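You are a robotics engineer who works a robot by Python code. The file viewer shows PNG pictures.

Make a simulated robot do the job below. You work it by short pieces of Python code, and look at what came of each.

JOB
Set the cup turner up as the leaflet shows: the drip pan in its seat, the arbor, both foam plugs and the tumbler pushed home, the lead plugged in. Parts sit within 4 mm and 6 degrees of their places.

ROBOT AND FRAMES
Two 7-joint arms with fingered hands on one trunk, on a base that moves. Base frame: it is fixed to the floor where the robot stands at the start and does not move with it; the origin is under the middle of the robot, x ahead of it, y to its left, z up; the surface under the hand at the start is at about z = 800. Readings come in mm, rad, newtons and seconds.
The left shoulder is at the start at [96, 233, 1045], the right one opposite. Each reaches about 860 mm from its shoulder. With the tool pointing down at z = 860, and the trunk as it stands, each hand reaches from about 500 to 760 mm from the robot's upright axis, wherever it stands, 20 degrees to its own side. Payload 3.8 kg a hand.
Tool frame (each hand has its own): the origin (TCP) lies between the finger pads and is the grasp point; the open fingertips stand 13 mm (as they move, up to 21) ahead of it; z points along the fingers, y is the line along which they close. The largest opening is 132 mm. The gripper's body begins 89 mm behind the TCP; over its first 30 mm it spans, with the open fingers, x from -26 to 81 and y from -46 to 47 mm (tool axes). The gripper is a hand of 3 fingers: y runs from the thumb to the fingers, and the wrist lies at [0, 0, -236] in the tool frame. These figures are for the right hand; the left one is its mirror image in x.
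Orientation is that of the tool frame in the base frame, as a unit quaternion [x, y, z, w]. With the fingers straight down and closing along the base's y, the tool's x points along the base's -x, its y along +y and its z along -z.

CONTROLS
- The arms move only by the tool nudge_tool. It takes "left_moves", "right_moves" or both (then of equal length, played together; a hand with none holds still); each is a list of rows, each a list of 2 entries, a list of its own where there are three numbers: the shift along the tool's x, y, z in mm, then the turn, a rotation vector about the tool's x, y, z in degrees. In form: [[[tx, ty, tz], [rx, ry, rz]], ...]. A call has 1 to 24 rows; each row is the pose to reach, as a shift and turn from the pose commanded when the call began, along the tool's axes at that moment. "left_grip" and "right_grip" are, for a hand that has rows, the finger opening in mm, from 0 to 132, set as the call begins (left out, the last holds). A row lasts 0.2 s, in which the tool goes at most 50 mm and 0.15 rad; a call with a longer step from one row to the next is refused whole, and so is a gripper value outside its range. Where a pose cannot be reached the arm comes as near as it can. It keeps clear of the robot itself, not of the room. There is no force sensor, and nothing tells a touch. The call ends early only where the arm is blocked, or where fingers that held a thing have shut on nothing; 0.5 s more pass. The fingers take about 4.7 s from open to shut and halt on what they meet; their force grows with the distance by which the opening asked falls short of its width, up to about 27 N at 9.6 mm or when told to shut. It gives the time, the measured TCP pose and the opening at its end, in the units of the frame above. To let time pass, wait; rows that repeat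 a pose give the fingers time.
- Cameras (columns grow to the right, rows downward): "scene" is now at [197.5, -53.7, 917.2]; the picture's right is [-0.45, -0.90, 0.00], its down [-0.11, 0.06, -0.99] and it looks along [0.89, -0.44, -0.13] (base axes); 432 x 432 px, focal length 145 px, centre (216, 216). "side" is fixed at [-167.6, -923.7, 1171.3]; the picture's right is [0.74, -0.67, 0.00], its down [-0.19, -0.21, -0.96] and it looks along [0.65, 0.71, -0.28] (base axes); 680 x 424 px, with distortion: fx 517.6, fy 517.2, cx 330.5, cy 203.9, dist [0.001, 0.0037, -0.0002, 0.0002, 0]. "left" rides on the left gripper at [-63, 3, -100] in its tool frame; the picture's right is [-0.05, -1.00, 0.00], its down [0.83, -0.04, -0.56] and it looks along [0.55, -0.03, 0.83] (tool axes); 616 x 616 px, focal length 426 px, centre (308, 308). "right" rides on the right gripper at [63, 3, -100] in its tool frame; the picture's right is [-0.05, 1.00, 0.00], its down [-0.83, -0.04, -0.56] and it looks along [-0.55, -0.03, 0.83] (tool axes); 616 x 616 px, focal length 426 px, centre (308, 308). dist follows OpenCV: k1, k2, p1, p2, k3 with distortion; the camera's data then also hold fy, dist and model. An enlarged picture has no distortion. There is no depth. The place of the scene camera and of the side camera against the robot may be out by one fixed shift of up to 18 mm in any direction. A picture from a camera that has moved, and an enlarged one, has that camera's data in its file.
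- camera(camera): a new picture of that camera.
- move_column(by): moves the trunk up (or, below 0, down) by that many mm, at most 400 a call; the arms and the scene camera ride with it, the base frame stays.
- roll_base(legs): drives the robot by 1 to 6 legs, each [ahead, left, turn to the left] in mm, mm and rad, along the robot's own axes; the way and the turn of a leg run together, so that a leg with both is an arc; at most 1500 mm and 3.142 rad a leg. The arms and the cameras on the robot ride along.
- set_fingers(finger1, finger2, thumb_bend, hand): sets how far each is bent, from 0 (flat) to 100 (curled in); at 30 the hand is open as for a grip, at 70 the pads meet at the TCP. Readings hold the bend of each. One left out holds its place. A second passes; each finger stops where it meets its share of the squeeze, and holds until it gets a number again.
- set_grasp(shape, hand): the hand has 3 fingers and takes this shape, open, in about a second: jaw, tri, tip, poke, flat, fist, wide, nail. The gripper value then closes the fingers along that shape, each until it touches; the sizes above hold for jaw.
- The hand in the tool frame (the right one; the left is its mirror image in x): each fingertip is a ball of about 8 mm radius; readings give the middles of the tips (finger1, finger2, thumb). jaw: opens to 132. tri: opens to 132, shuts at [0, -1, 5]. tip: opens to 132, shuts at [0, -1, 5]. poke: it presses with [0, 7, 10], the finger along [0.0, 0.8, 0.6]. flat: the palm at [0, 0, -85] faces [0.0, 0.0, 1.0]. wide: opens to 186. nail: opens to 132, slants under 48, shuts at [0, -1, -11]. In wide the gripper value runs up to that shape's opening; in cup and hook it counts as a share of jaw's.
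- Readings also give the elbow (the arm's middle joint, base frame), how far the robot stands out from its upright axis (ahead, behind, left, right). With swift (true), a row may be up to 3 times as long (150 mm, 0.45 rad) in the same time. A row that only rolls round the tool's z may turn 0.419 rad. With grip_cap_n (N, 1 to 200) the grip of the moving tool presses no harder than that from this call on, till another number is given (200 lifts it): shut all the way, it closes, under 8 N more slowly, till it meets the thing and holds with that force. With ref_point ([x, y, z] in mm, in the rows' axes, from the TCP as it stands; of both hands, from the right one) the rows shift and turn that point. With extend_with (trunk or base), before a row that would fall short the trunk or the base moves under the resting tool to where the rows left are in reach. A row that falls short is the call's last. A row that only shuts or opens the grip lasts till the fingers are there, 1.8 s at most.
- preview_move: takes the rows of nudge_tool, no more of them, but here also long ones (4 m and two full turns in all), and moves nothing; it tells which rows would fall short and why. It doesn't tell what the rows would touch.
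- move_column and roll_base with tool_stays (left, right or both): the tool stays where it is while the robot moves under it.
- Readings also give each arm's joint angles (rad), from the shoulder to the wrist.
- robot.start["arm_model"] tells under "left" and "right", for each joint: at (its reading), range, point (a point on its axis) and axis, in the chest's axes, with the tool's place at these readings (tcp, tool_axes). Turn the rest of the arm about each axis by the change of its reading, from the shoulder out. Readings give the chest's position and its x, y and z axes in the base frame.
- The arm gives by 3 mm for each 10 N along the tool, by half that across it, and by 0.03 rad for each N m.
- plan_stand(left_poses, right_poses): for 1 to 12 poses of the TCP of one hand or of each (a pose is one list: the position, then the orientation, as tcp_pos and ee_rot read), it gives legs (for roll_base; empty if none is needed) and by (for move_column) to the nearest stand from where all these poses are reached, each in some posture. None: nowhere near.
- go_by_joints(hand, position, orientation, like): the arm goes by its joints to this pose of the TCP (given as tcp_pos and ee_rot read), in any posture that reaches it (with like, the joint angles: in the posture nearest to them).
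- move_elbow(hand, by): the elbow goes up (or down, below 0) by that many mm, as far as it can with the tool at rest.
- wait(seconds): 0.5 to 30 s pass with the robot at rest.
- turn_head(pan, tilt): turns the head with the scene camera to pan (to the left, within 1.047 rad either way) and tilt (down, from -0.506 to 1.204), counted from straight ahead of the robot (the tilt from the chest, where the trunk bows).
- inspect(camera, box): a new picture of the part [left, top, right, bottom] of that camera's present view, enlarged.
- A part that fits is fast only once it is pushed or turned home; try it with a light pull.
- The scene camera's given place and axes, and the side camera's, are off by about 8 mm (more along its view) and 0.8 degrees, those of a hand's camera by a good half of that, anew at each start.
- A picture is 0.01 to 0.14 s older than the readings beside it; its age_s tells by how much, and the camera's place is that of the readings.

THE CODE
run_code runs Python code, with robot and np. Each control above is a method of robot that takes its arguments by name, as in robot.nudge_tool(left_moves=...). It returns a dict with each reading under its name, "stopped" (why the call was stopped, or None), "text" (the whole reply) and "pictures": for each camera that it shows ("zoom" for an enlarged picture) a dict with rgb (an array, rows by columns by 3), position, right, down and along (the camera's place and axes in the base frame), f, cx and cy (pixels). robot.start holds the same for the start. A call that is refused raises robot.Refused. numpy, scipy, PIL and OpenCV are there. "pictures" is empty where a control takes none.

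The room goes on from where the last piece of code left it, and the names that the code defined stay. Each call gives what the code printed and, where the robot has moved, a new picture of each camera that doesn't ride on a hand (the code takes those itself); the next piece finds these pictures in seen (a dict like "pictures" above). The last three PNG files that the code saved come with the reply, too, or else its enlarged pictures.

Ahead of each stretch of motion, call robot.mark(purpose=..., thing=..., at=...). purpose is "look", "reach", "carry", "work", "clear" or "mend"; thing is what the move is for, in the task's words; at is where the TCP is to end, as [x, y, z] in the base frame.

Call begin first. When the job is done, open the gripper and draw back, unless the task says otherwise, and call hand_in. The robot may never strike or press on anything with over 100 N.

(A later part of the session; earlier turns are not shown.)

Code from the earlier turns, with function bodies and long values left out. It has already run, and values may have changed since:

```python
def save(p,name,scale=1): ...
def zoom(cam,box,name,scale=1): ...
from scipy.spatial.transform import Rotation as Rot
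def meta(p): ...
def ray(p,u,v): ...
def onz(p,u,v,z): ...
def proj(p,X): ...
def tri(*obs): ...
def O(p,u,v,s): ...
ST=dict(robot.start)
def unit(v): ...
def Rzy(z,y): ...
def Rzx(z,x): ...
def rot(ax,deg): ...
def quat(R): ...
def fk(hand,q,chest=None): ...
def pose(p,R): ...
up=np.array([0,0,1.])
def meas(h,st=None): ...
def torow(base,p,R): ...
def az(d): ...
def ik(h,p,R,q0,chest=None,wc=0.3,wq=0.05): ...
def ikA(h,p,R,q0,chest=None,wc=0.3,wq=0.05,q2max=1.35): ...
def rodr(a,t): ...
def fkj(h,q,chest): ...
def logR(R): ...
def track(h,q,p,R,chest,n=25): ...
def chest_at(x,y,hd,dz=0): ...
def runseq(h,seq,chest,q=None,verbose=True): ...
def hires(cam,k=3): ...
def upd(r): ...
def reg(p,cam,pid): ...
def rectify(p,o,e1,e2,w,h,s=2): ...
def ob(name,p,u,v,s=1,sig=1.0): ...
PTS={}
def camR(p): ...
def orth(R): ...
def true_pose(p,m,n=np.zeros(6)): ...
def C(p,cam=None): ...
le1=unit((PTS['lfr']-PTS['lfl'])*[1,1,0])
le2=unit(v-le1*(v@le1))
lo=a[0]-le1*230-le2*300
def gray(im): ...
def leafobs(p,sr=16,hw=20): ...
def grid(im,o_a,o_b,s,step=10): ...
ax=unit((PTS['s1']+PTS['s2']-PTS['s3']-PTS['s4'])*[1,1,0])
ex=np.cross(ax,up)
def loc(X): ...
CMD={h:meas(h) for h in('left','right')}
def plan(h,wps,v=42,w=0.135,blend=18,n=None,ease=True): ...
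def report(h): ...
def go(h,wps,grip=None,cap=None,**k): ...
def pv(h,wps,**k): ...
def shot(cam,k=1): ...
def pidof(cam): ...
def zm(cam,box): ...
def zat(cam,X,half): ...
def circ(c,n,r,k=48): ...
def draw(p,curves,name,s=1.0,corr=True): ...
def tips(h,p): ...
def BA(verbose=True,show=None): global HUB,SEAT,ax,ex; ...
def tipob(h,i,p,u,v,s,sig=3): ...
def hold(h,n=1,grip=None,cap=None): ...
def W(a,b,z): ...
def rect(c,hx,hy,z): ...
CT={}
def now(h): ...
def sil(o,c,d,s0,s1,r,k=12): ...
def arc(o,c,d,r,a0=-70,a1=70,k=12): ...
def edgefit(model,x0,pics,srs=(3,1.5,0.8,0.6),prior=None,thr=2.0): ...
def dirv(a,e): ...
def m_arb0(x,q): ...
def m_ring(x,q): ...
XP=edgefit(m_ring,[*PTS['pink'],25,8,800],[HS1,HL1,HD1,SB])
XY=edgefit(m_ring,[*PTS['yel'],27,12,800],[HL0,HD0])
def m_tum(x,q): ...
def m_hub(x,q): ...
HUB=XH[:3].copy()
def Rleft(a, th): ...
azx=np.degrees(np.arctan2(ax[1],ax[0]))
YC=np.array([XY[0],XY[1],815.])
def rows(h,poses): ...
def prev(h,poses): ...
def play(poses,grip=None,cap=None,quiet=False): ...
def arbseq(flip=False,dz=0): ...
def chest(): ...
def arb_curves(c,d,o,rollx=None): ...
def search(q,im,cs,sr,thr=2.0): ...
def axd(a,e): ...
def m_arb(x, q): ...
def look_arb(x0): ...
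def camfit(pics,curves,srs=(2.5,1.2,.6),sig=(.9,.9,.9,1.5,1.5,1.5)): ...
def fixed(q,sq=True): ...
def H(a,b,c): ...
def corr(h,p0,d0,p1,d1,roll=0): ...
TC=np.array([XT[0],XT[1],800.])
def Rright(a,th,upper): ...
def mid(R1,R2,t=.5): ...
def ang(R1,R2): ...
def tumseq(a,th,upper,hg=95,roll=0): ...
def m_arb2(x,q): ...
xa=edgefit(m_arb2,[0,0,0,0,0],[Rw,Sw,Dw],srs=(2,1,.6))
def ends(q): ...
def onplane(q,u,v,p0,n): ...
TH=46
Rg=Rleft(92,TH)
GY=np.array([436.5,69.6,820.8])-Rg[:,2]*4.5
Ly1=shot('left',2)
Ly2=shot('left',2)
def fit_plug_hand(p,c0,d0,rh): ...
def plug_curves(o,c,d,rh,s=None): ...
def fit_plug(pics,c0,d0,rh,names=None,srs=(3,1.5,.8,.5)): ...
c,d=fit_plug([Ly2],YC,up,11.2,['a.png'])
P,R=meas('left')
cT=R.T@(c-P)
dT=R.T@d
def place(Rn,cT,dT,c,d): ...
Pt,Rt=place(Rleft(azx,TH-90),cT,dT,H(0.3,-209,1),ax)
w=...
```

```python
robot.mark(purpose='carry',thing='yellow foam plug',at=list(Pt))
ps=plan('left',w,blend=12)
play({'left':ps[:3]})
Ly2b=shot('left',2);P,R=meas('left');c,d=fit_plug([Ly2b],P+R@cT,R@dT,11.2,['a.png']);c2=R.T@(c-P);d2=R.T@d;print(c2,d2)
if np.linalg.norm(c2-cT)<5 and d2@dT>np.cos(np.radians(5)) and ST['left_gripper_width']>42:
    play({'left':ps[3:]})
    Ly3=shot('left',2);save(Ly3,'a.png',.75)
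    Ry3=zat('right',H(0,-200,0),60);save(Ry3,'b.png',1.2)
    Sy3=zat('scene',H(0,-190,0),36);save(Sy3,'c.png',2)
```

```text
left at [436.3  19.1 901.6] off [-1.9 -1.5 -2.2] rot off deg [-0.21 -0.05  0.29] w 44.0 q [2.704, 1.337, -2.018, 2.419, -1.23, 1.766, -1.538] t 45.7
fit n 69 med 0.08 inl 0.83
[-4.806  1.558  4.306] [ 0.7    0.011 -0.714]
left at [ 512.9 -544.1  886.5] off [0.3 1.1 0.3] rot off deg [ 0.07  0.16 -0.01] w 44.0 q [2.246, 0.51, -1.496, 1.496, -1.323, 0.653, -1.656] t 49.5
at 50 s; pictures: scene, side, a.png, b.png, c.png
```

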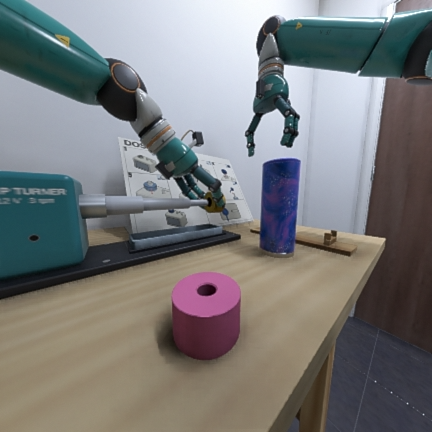

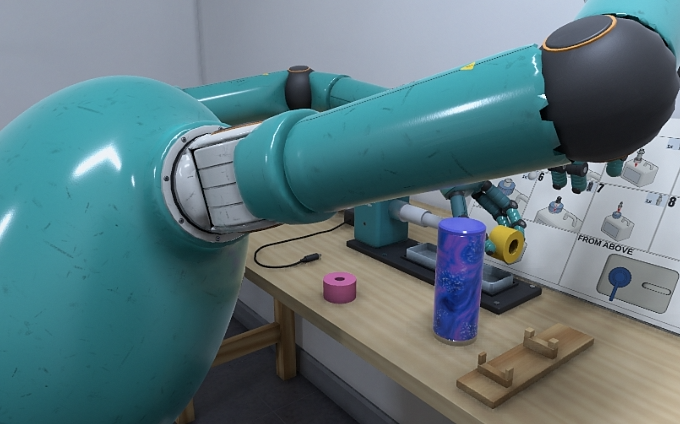

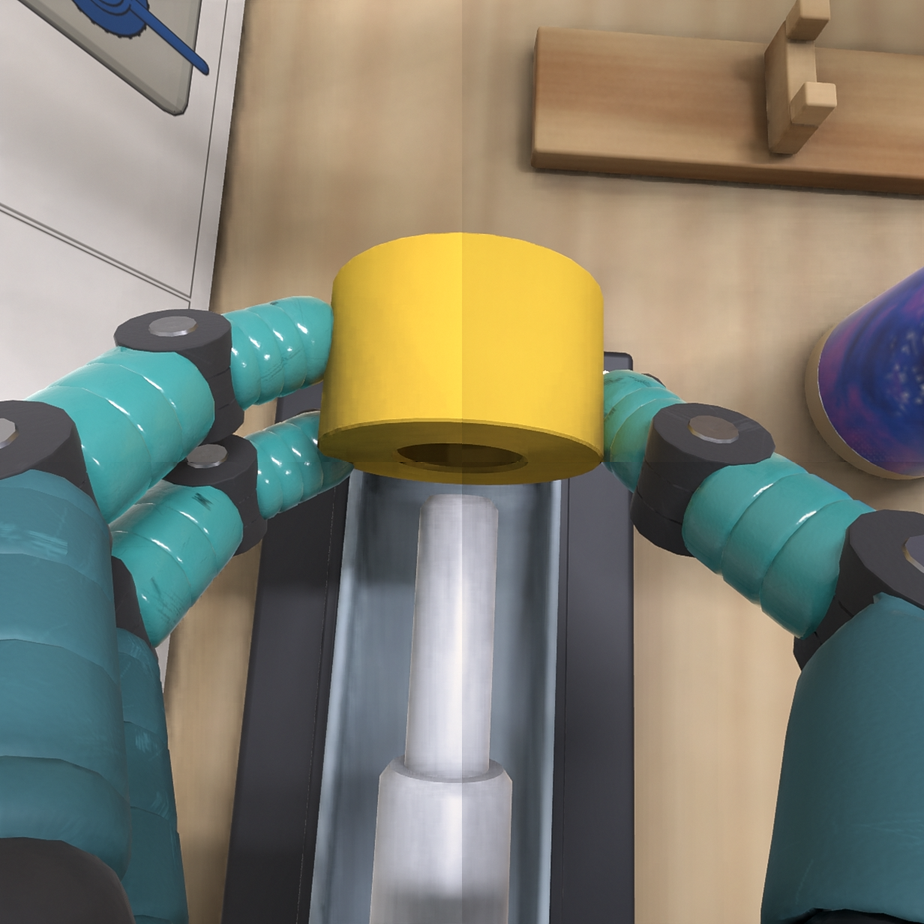

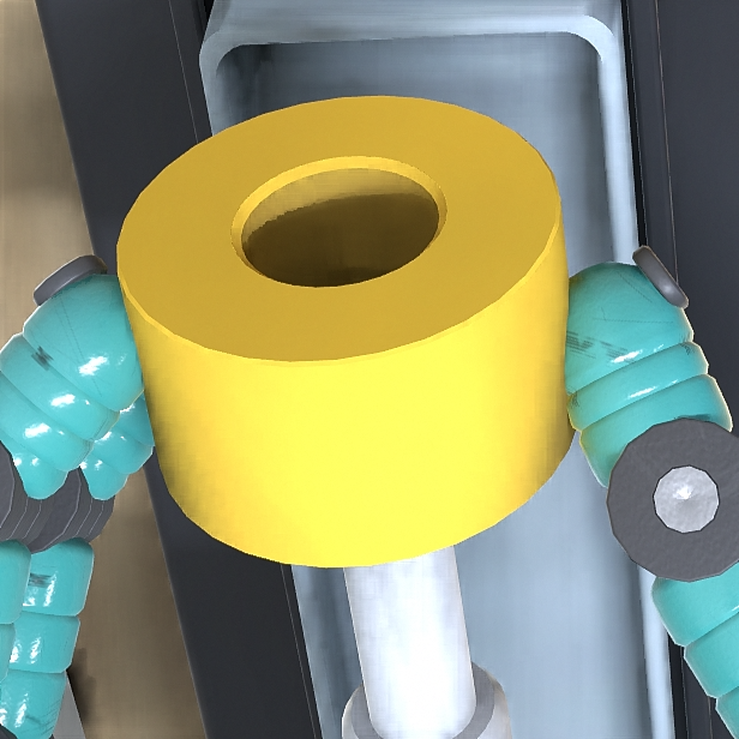

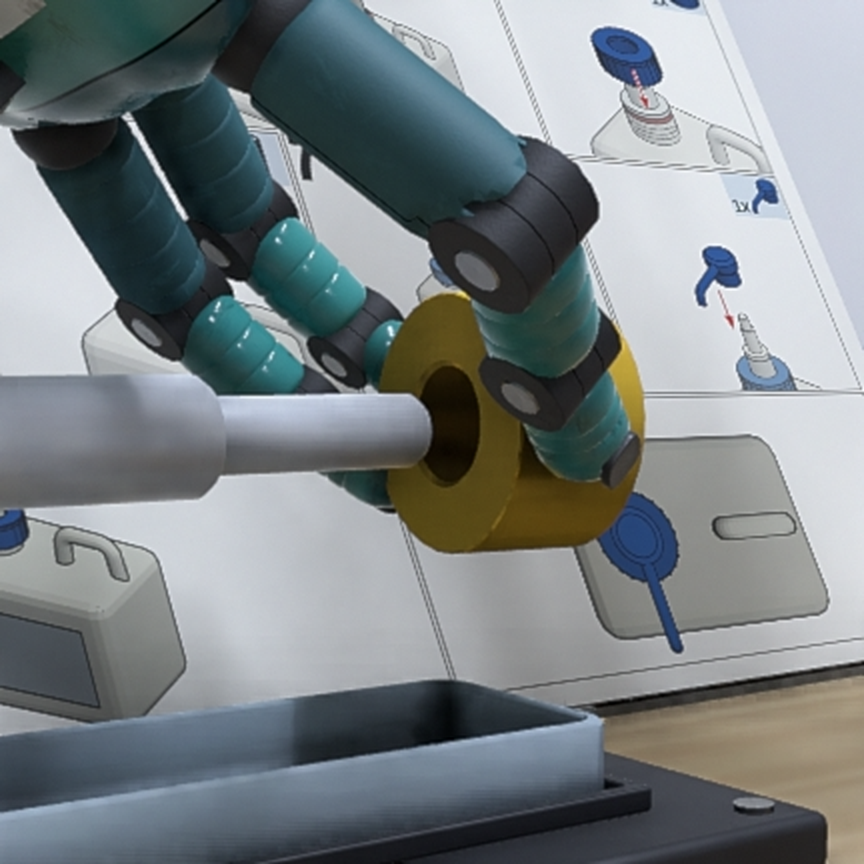

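```python
AX=axd(xa[3],xa[4]);A0_=H(xa[0],0,xa[2])
def AP(s): return A0_-AX*s
def arbfix(lo=0,hi=185):
    def f(q):
        o=q['position'];cs=[]
        for s0,s1,r in((3,47,15),(60,134,11),(146,182,7)):
            s0=max(s0,lo);s1=min(s1,hi)
            if s1>s0+4: cs+=sil(o,A0_,-AX,s0,s1,r)
        if hi>184 and q['cam']=='left': cs+=[arc(o,AP(185),AX,5.5,-50,50,8)]
        if hi>60 and q['cam']=='scene': cs+=[arc(o,AP(50),AX,15)]
        if q['cam']=='left': cs+=sil(o,HUB,ax,2,22,18)+[arc(o,HUB,ax,18)]
        else: cs+=fixed(q)
        if q['cam']!='scene': cs+=[arc(o,PTS[k],up,4,95,265,8) for k in('s3','s4')]
        return cs
    return f
def rel(c,d):
    v=c-A0_;s=-(v@AX);v=c-AP(s);e=d-AX
    print('middle at s=%.1f  off ex %.2f z %.2f  yaw %.2f pitch %.2f'%(s,v@ex,v[2],np.degrees(e@ex),np.degrees(e[2])));return s
def look_plug(s,rh,side=True):
    c0=AP(s);L=shot('left',2);R1_=shot('right',2);R2_=zat('right',c0,60);S1_=zat('scene',W(0,-90,880),85);S2_=zat('scene',c0+ax*15,36)
    camfit([L],arbfix(0,s-18));camfit([R1_],arbfix(0,s-50));camfit([S1_,S2_],arbfix(0,s-30))
    pics=[L,R2_,S2_]+([zat('side',c0,30)] if side else [])
    c,d=fit_plug(pics,c0,AX,rh,['a.png','b.png','c.png']);rel(c,d);return c,d
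c,d=look_plug(208,11.2)
```

```text
cam left@49.5 [ 0.8  1.7 -0.8  0.3 -0.7  0.8] n 47 med 0.05
cam right@49.5 [ 0.1  0.3  0.1  1.   0.5 -0.2] n 98 med 0.12
cam scene@49.5 [ 0.5  0.1 -0.2 -1.7 -0.1  0.6] n 192 med 0.13
fit n 220 med 0.18 inl 0.76
middle at s=207.9  off ex 0.59 z 0.44  yaw 1.17 pitch 1.28
at 50 s; pictures: a.png, b.png, c.png
```

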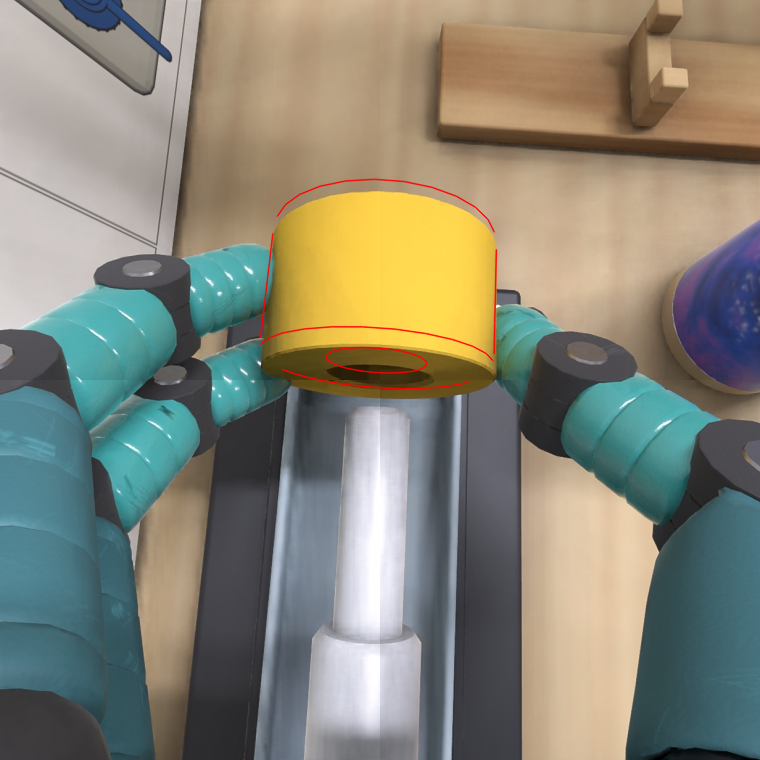

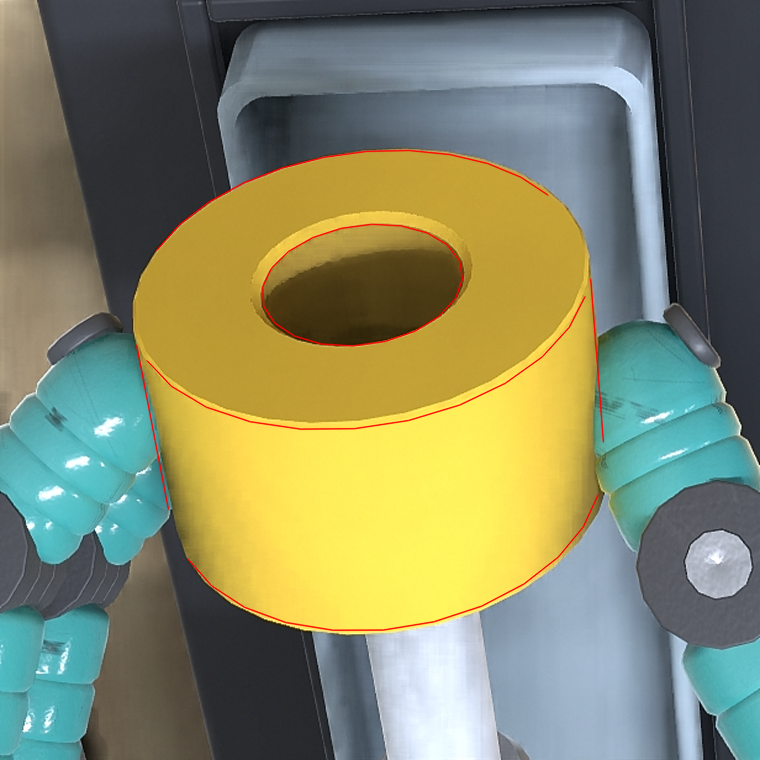

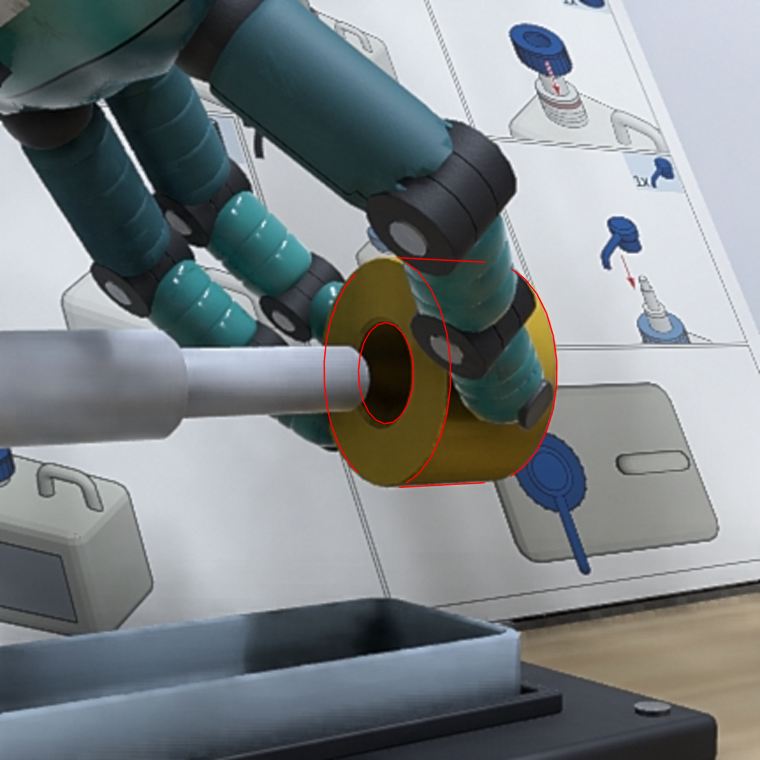

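```python
t=corr('left',c,d,AP(158),AX)
robot.mark(purpose='work',thing='yellow foam plug',at=list(t[0]+AX*93))
play({'left':[(t[0]-AX*s,t[1]) for s in(42,27,10,0)]})
def arbfix(lo=0,hi=185):
    def f(q):
        o=q['position'];cs=[]
        for s0,s1,r in((3,47,15),(60,134,11),(146,182,7)):
            s0=max(s0,lo);s1=min(s1,hi)
            if s1>s0+4: cs+=sil(o,A0_,-AX,s0,s1,r)
        if hi>60 and q['cam']=='scene' and lo<50: cs+=[arc(o,AP(50),AX,15)]
        if q['cam']=='left': cs+=sil(o,HUB,ax,2,22,18)+[arc(o,HUB,ax,18)]
        else: cs+=fixed(q)
        if q['cam']!='scene': cs+=[arc(o,PTS[k],up,4,95,265,8) for k in('s3','s4')]
        return cs
    return f
c,d=look_plug(158,11.2,side=False)
```

```text
left at [ 517.9 -493.7  886.5] off [1.7 1.8 0.9] rot off deg [-0.27 -0.05 -0.05] w 44.0 q [2.22, 0.675, -1.515, 1.689, -1.388, 0.595, -1.593] t 50.6
cam left@50.6 [-0.4 -0.2 -0.3 -0.1  0.9  0.2] n 36 med 0.06
cam right@50.6 [-0.2  0.2  0.   1.2  0.7 -0.7] n 127 med 0.16
cam scene@50.6 [ 0.5  0.  -0.2 -1.3 -0.   0.6] n 150 med 0.12
fit n 181 med 0.21 inl 0.76
middle at s=157.0  off ex -0.22 z -1.01  yaw -0.24 pitch -0.84
at 51 s; pictures: scene, side, a.png, b.png, c.png
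```

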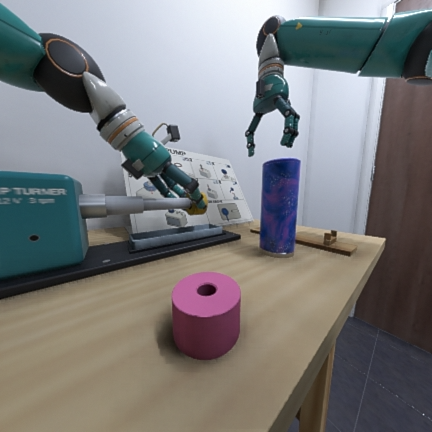

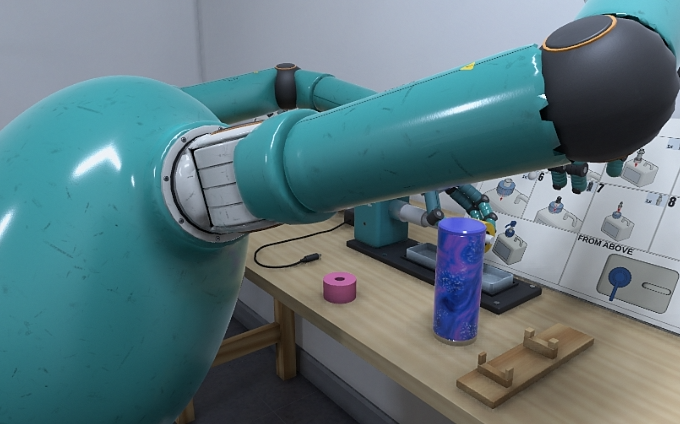

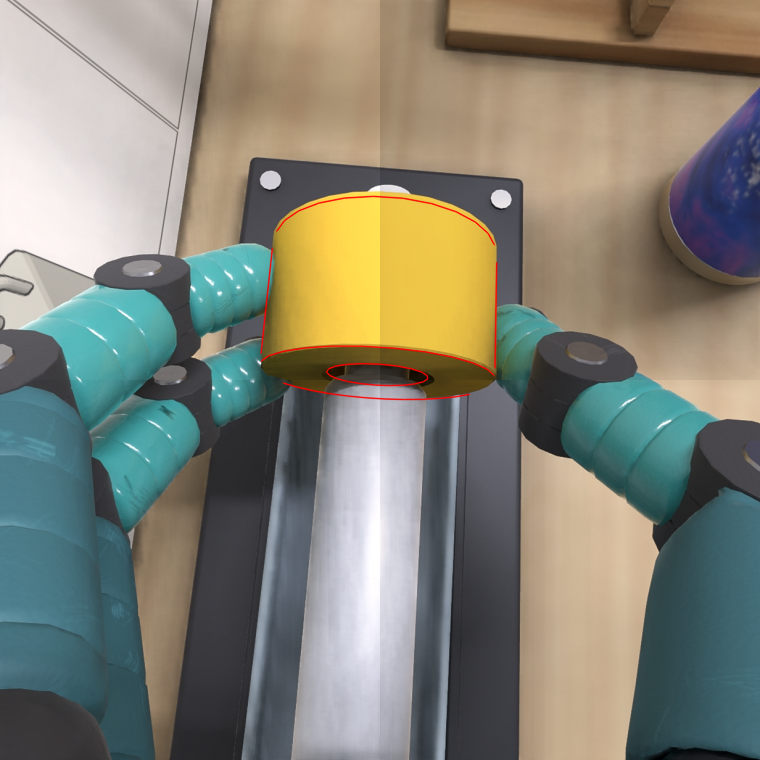

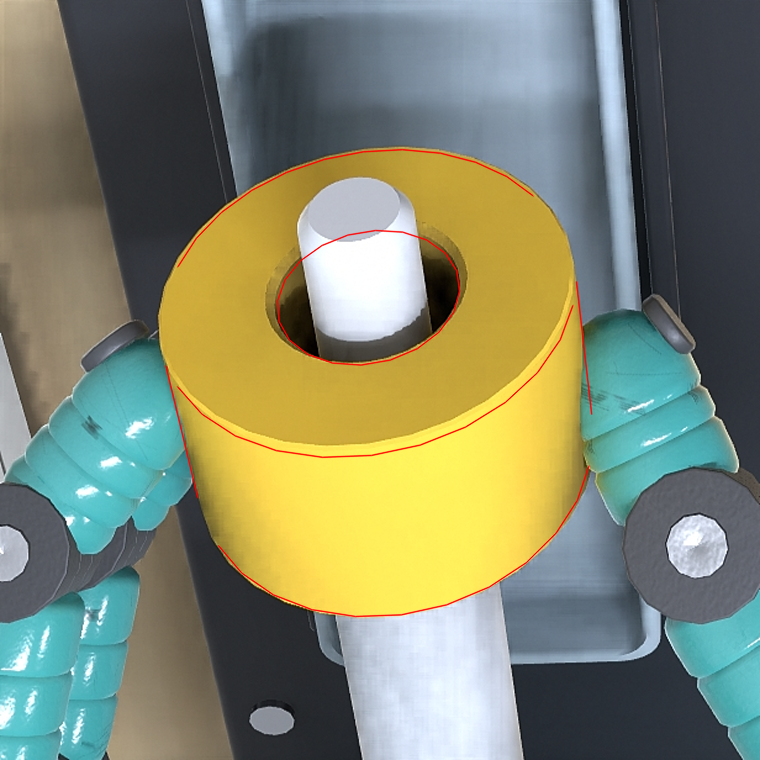

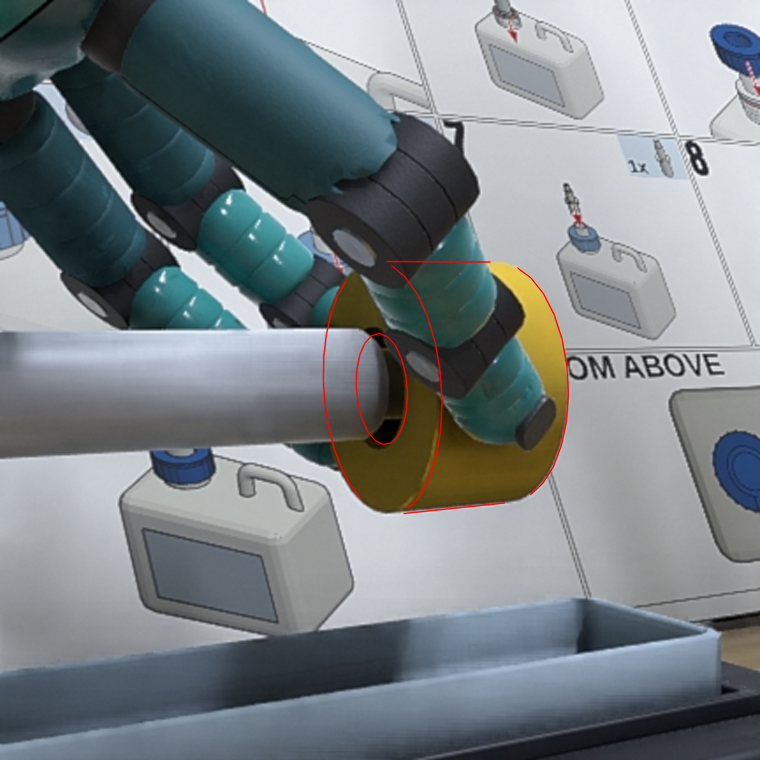

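```python
P,R=CMD['left'];P=P+up*0.7+ex*0.1;PY0=P.copy();RY=R
robot.mark(purpose='work',thing='yellow foam plug',at=list(P+AX*92))
play({'left':[(P+AX*s,R) for s in(3,8,16,27,38)]})
def inhand(rh,name='a.png'):
    L=shot('left',2);P,R=meas('left');L['position']=P+R@np.array([-63,3,-100.]);Rc=R@CT['left'][1];L.update(right=Rc[:,0],down=Rc[:,1],along=Rc[:,2],pid='none')
    c,d=fit_plug([L],P+R@cT,R@dT,rh,[name]);print('in hand',R.T@(c-P),R.T@d);return R.T@(c-P),R.T@d
c,d=look_plug(119.5,11.2,side=False);inhand(11.2)
```

```text
left at [ 518.9 -458.6  886.1] off [-0.8 -1.  -0.1] rot off deg [-0.04 -0.06  0.12] w 44.0 q [2.197, 0.784, -1.506, 1.789, -1.391, 0.599, -1.609] t 52.0
cam left@52.0 [ 0.  -0.9 -1.2 -0.3  0.8  0.6] n 48 med 0.08
cam right@52.0 [-0.3  0.2  0.3  0.9  0.8 -0.9] n 126 med 0.08
cam scene@52.0 [ 0.9  0.  -0.1 -0.9 -0.1  0.6] n 164 med 0.12
fit n 149 med 0.11 inl 0.83
middle at s=120.9  off ex -0.68 z -0.31  yaw -0.58 pitch 0.71
fit n 60 med 0.06 inl 0.9
in hand [-6.422  1.992  3.224] [ 0.705  0.003 -0.709]
at 52 s; pictures: scene, side, b.png, c.png, a.png
```

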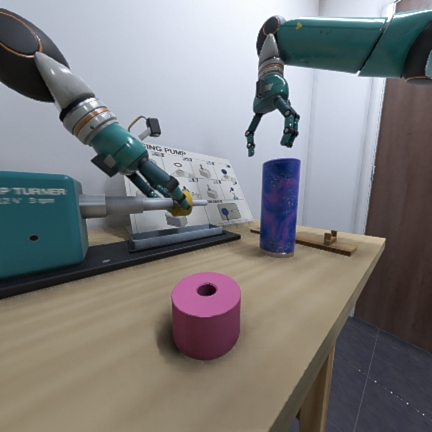

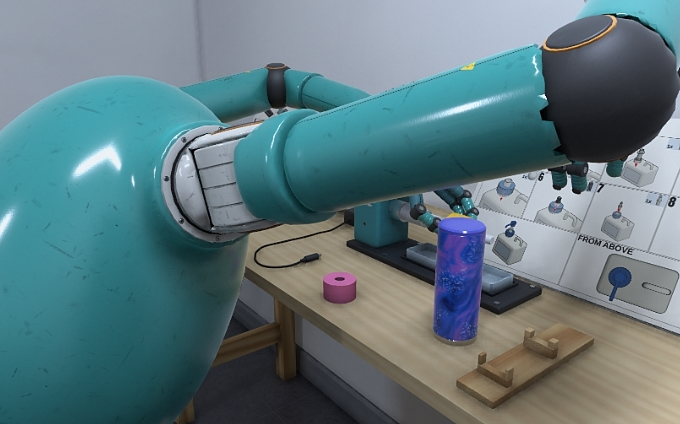

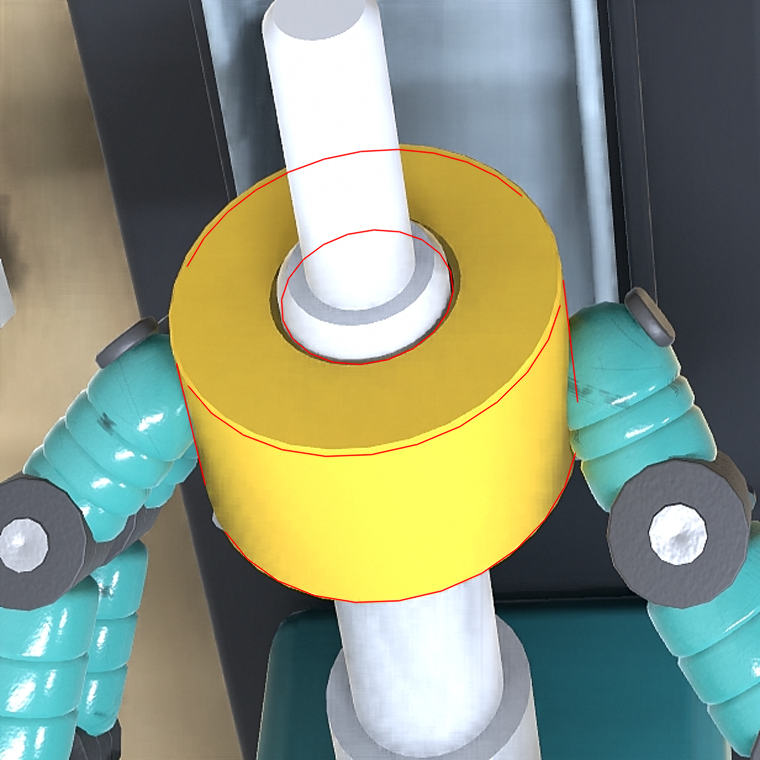

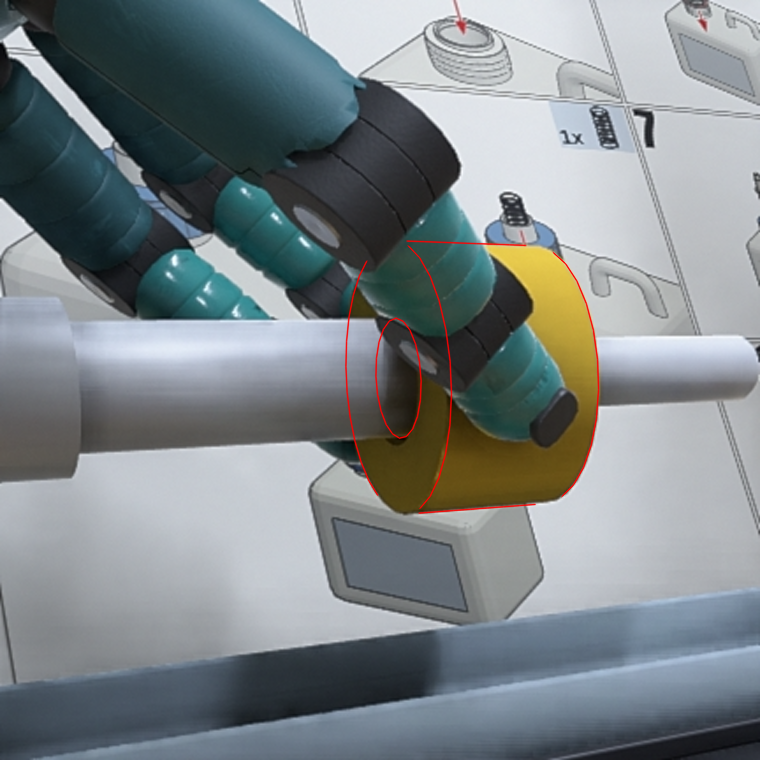

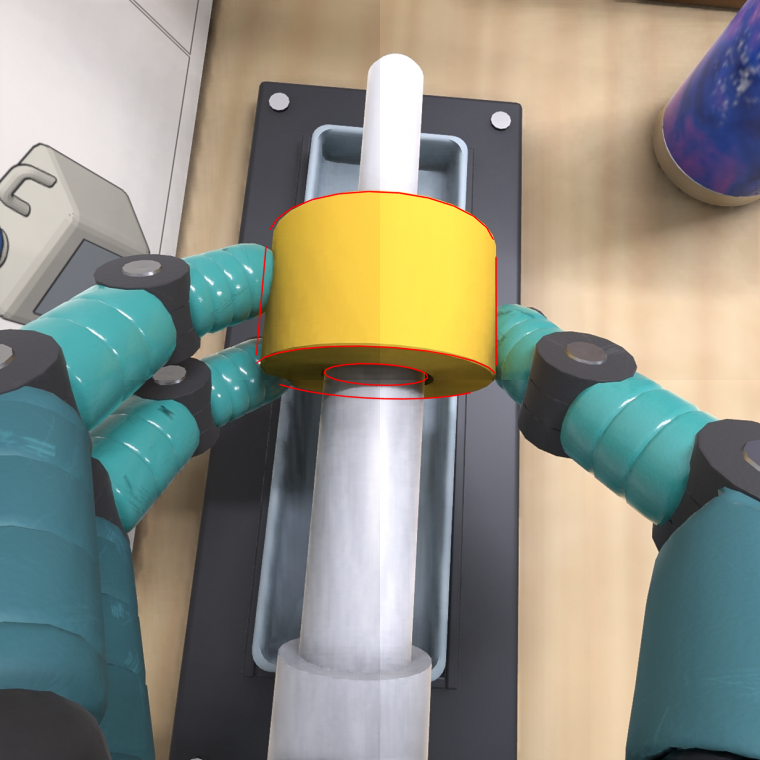

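```python
P,R=CMD['left'];P=P+ex*0.4+up*0.2
robot.mark(purpose='work',thing='yellow foam plug',at=list(P+AX*58.5))
play({'left':[(P+AX*s,R) for s in(12,28,42,51,55.5,58.5)]})
def look3(s):
    L=shot('left',2);save(L,'a.png',.65);S=zat('scene',AP(s-15),45);save(S,'b.png',1.8);Rr=zat('right',AP(s),55);save(Rr,'c.png',1.1);return L,S,Rr
Y1=look3(65)
```

```text
left at [ 524.9 -402.5  886.5] off [-0.4 -3.1  0.2] rot off deg [-0.22 -0.07 -0.31] w 44.0 q [2.145, 0.949, -1.492, 1.911, -1.349, 0.604, -1.7] t 53.4
at 53 s; pictures: scene, side, a.png, b.png, c.png
```

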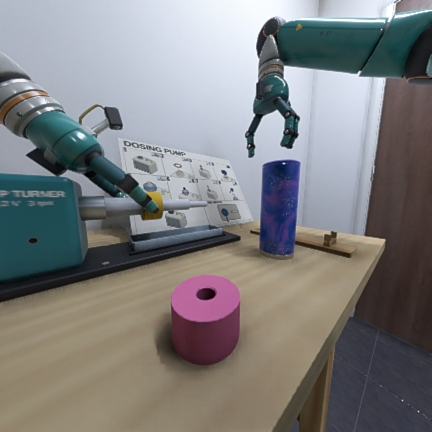

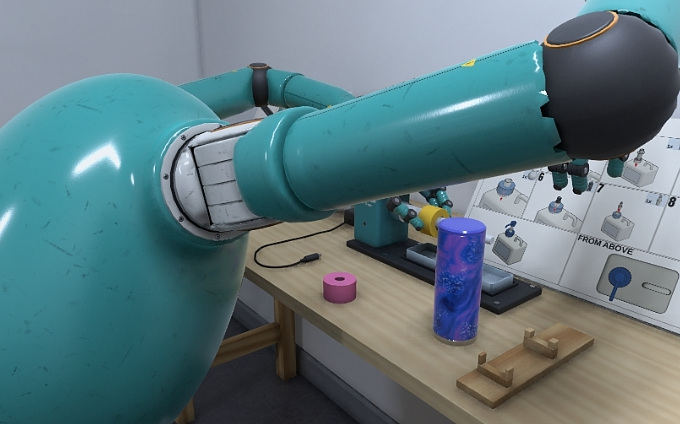

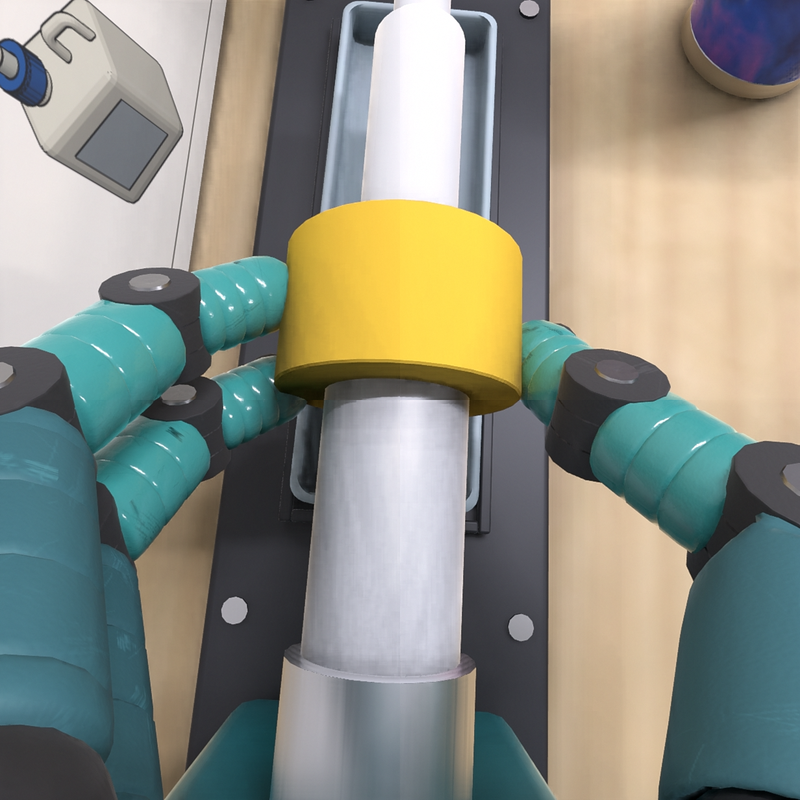

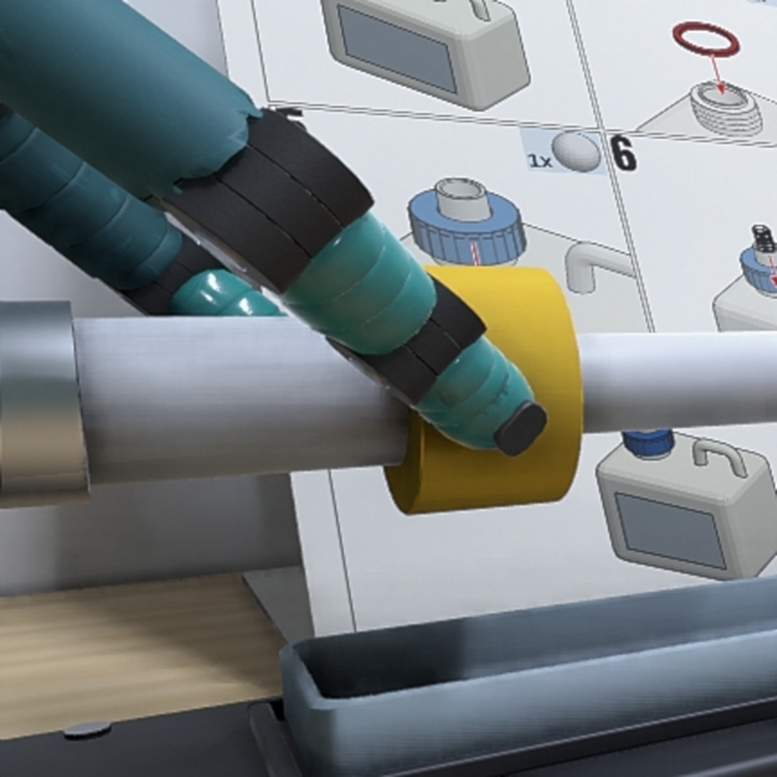

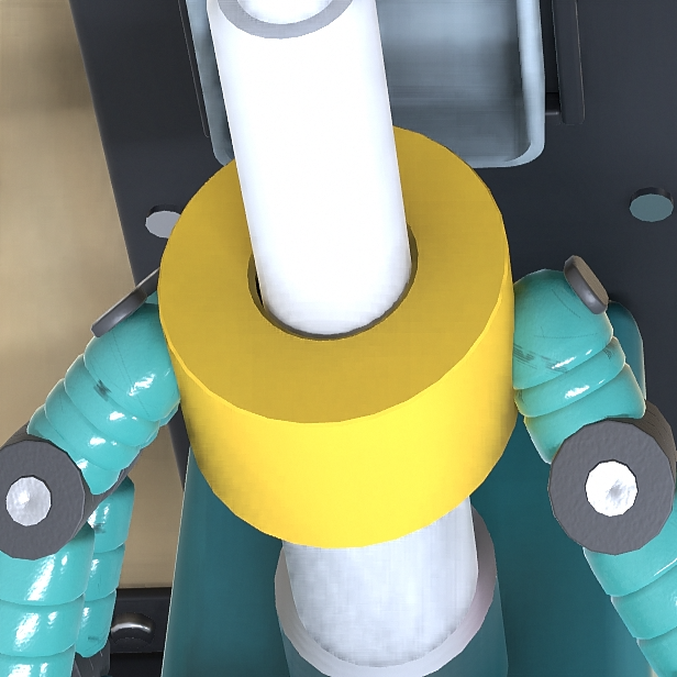

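```python
c,d=look_plug(65,11.2,side=True)
P,R=CMD['left']
robot.mark(purpose='work',thing='yellow foam plug',at=list(P-AX*7))
play({'left':[(P-AX*s,R) for s in(1,2.5,4.5,7)]},{'left':0},cap=3)
c,d=look_plug(65.5,11.2,side=True)
Y2=look3(65)
```

```text
cam left@53.4 [ 0.6 -0.2  0.6 -1.   0.3  0.4] n 63 med 0.04
cam right@53.4 [ 0.7  0.3  0.   1.5 -0.1 -1. ] n 104 med 0.05
cam scene@53.4 [ 0.2 -0.1 -0.1 -1.2  0.1  0.7] n 119 med 0.12
fit n 219 med 0.16 inl 0.84
middle at s=65.8  off ex -0.10 z -0.10  yaw -0.25 pitch 1.18
left at [ 525.5 -403.8  886.7] off [0.9 2.5 0.4] rot off deg [-0.04  0.02 -0.09] w 45.8 q [2.149, 0.941, -1.492, 1.904, -1.351, 0.609, -1.689] t 54.7
cam left@54.7 [-0.3 -0.7 -1.  -0.9  0.2  0.5] n 64 med 0.03
cam right@54.7 [-0.6 -0.3 -0.1  1.5  0.7 -0.9] n 104 med 0.05
cam scene@54.7 [ 0.1  0.1 -0.2 -0.7 -0.   0.6] n 118 med 0.14
fit n 220 med 0.16 inl 0.85
middle at s=65.8  off ex -0.07 z -0.18  yaw -0.02 pitch 1.11
at 55 s; pictures: scene, side, a.png, b.png, c.png
```

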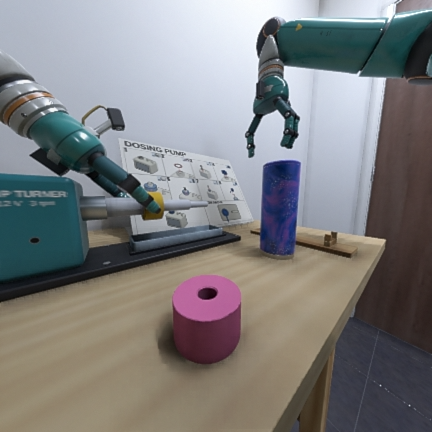

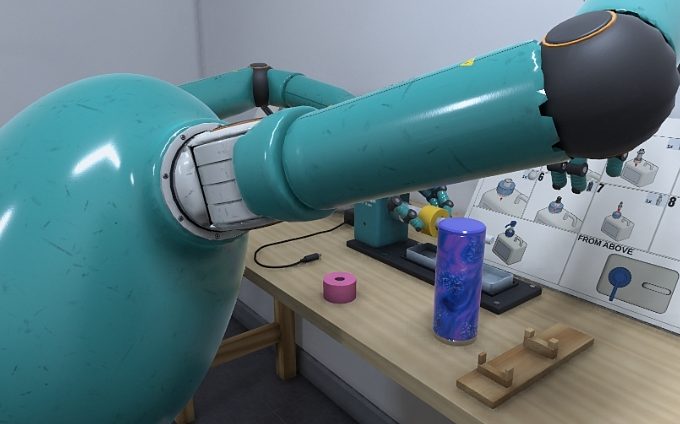

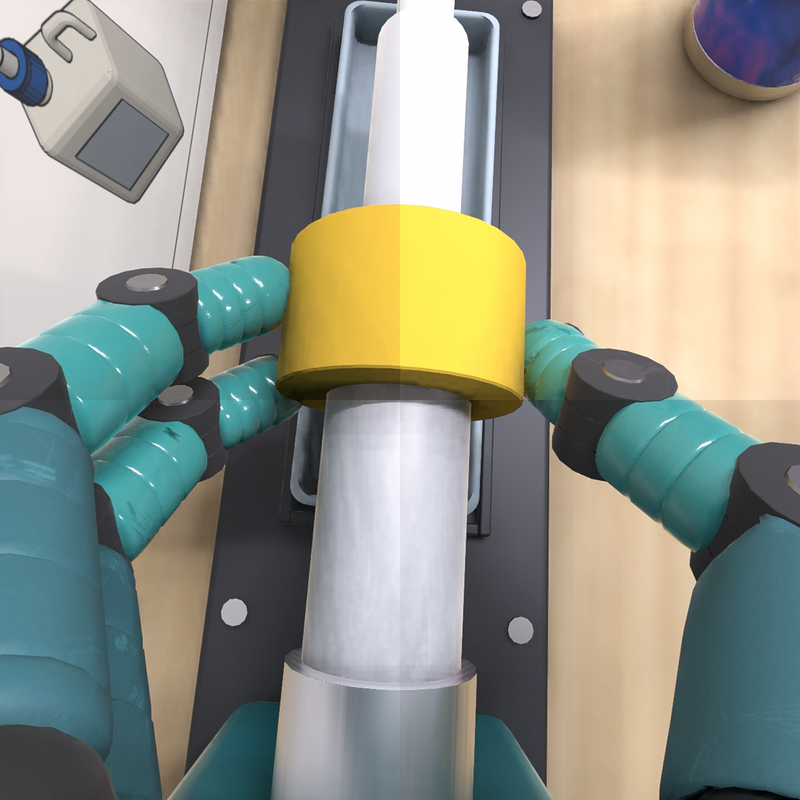

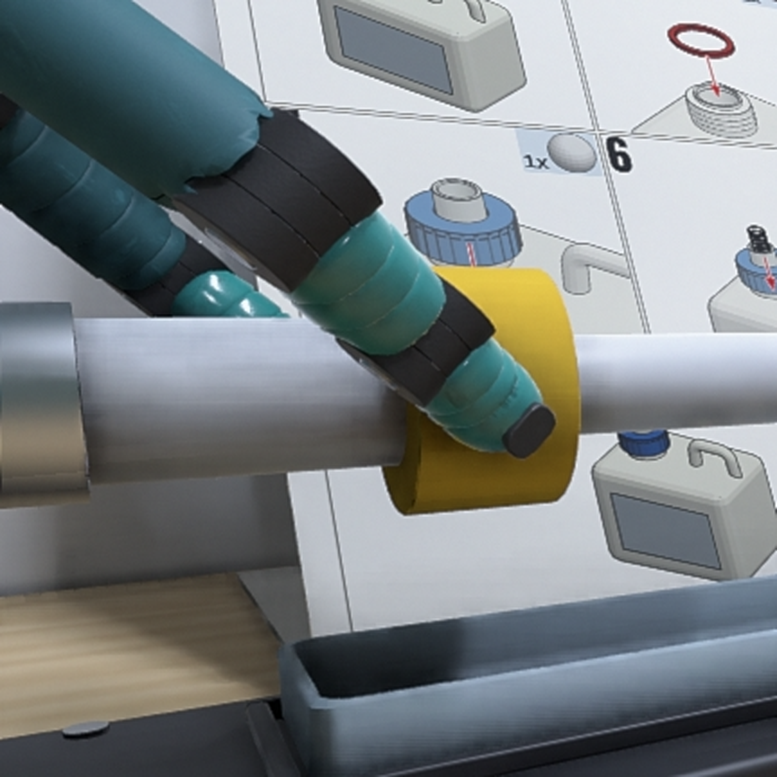

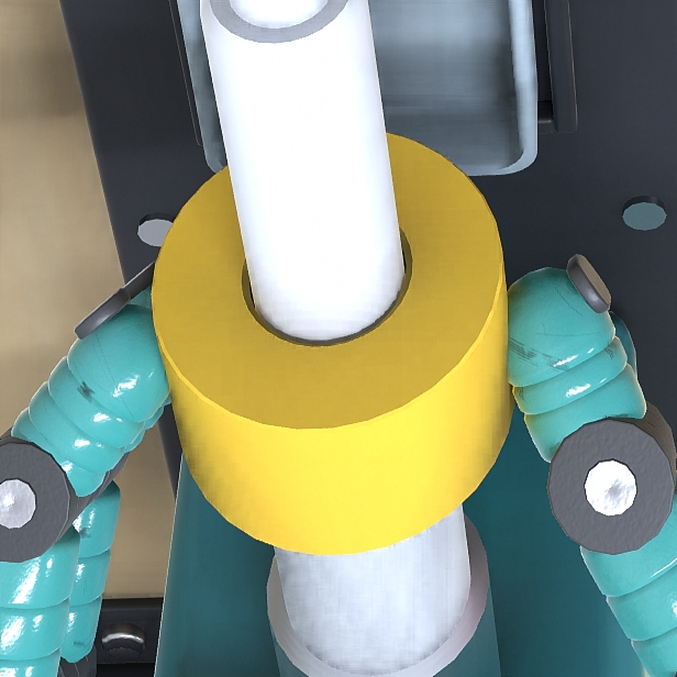

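```python
P,R=CMD['left'];P=P+AX*2
GP=np.array([XP[0],XP[1],822.8])
for a in (130,145,160,175):
    Rg=Rleft(a,45)
    print(a,prev('left',[(P+up*55,R),(np.array([420,-400,950.]),mid(R,Rg)),(GP-Rg[:,2]*35+up*30,Rg),(GP,Rg),(GP+up*70,Rg),(np.array([430,-470,990.]),mid(R,Rg)),(AP(215)+up*45,R),(AP(205),R)]).split('\n')[0])
```

```text
130 every row is in reach
145 every row is in reach
160 every row is in reach
175 every row is in reach
at 55 s; pictures: scene, side
```

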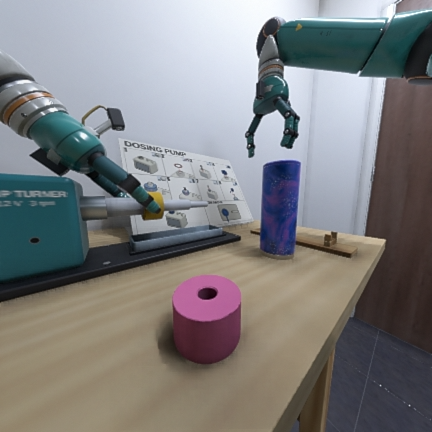

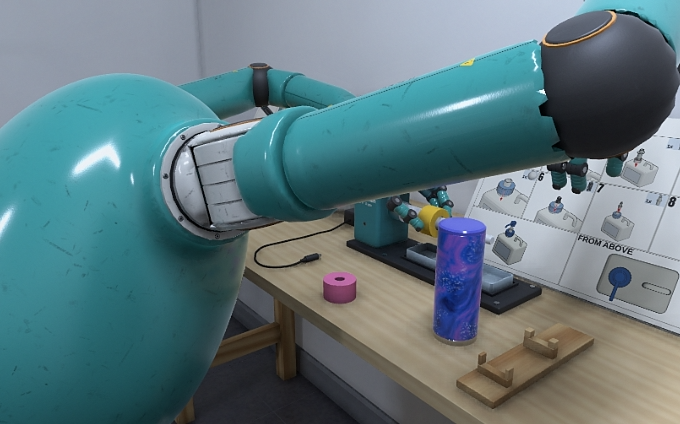

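```python
def hand_sph(h,w):
    s=-1 if h=='left' else 1
    L=[((70*s,3,-118),20),((-35*s,0,-120),18),((0,20,-110),28),((0,-20,-110),28),((0,0,-165),36),((0,0,-200),36),((0,0,-236),42)]
    yk=36+w*0.17
    for x_,sg in((12,1),(-12,1),(0,-1)): L+=[((x_,sg*yk,-42),13),((x_,sg*(yk+w/2+12)/2,-14),12),((x_,sg*(w/2+8),5),8)]
    return np.array([a for a,b in L],float),np.array([b for a,b in L],float)
def sd_box(X,lo_,hi_):
    L=np.column_stack([(X-HUB)@ex,(X-HUB)@ax,X[:,2]]);d=np.maximum(np.array(lo_)-L,L-np.array(hi_));return np.linalg.norm(np.maximum(d,0),axis=1)+np.minimum(d.max(1),0)
def sd_cyl(X,a,b,r):
    d=unit(b-a);s=(X-a)@d;rr=np.linalg.norm(X-a-np.outer(s,d),axis=1)-r;ss=np.maximum(-s,s-np.linalg.norm(b-a));return np.hypot(np.maximum(rr,0),np.maximum(ss,0))+np.minimum(np.maximum(rr,ss),0)
ln=np.cross(le1,le2);ln=ln if ln[0]<0 else -ln
OB={'table':lambda X:X[:,2]-800,'motor':lambda X:sd_box(X,[-43,28,800],[43,100,925.5]),'plate':lambda X:sd_box(X,[-55,-245,800],[55,110,812]),'pan':lambda X:sd_box(X,[-29,-213,800],[29,-29,830]),
'arbor':lambda X:np.minimum(sd_cyl(X,AP(-28),AP(50),18),sd_cyl(X,AP(50),AP(185),11)),'yel':lambda X:sd_cyl(X,AP(50),AP(80),25.5),'tumb':lambda X:sd_cyl(X,TC,TC+up*157,29.2),'leaf':lambda X:np.where(X[:,1]<-370,(X-lo)@ln,999)}
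def clear(h,ps,w,extra=None,skip=()):
    c,r=hand_sph(h,w)
    if extra is not None: c=np.vstack([c,extra[0]]);r=np.r_[r,extra[1]]
    out={}
    for k,f in OB.items():
        if k in skip: continue
        v=[(f(p+c@R.T)-r).min() for p,R in ps];out[k]=(int(round(min(v))),int(np.argmin(v)))
    print(out)
Rg=Rleft(160,45);PP=GP-Rg[:,2]*15+up*40
w=[(P+up*58,R),(np.array([430,-400,965.]),mid(R,Rg,.45)),(PP+up*25,Rg),(PP,Rg)]
ps=plan('left',w,blend=18);clear('left',ps,66);pv('left',w)
robot.mark(purpose='clear',thing='yellow foam plug',at=list(P+up*58))
play({'left':[(P,R)]},{'left':70},cap=200)
print(ST['left_gripper_width'])
if ST['left_gripper_width']>58:
    robot.mark(purpose='reach',thing='pink foam plug',at=list(GP))
```

```text
{'table': (53, 17), 'motor': (25, 0), 'plate': (75, 17), 'pan': (61, 0), 'arbor': (16, 0), 'yel': (8, 0), 'tumb': (87, 17), 'leaf': (70, 0)}
18 rows every row is in reach
left at [ 525.5 -405.4  885.2] off [ 0.7 -1.  -1.1] rot off deg [-0.11  0.04 -0.27] w 49.9 q [2.149, 0.941, -1.492, 1.906, -1.354, 0.606, -1.688] t 55.4
49.9
at 56 s; pictures: scene, side
```

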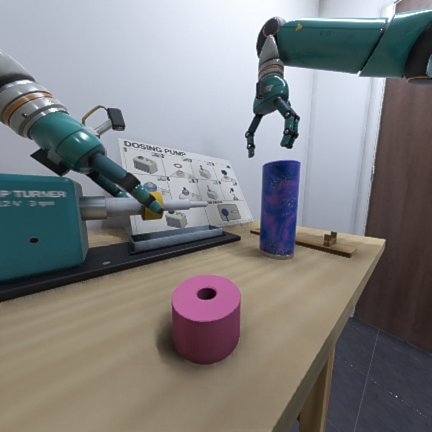

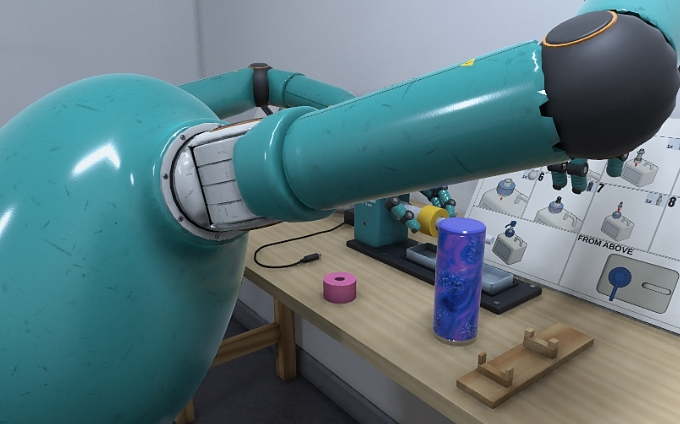

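```python
robot.mark(purpose='reach',thing='pink foam plug',at=list(GP))
ps=plan('left',w,blend=18)
play({'left':[(P+up*5,R)]+ps},{'left':70})
Lk=shot('left',2);Sk=zat('scene',GP,110)
draw(Lk,m_ring(XP,C(Lk)),'a.png',.6);save(Sk,'b.png',1.5)
xp=edgefit(m_ring,XP,[Lk],prior=[5,5,5,.01,.01,5]);print(xp,XP,fkj('left',np.array(ST['left_joint angles']),chest())[0])
```

```text
left at [ 340.  -387.1  873.7] off [-0.6  0.5  0.3] rot off deg [-0.05  0.12 -0.03] w 69.0 q [2.429, 0.283, -1.749, 1.307, -0.421, 1.567, -0.482] t 59.9
fit n 53 med 0.04 inl 1.0
[ 332.587 -383.799  828.607   25.412    7.352  799.415] [ 330.635 -384.006  829.951   25.411    7.355  799.82 ] [ 341.361 -387.74   873.996]
at 60 s; pictures: scene, side, a.png, b.png
```

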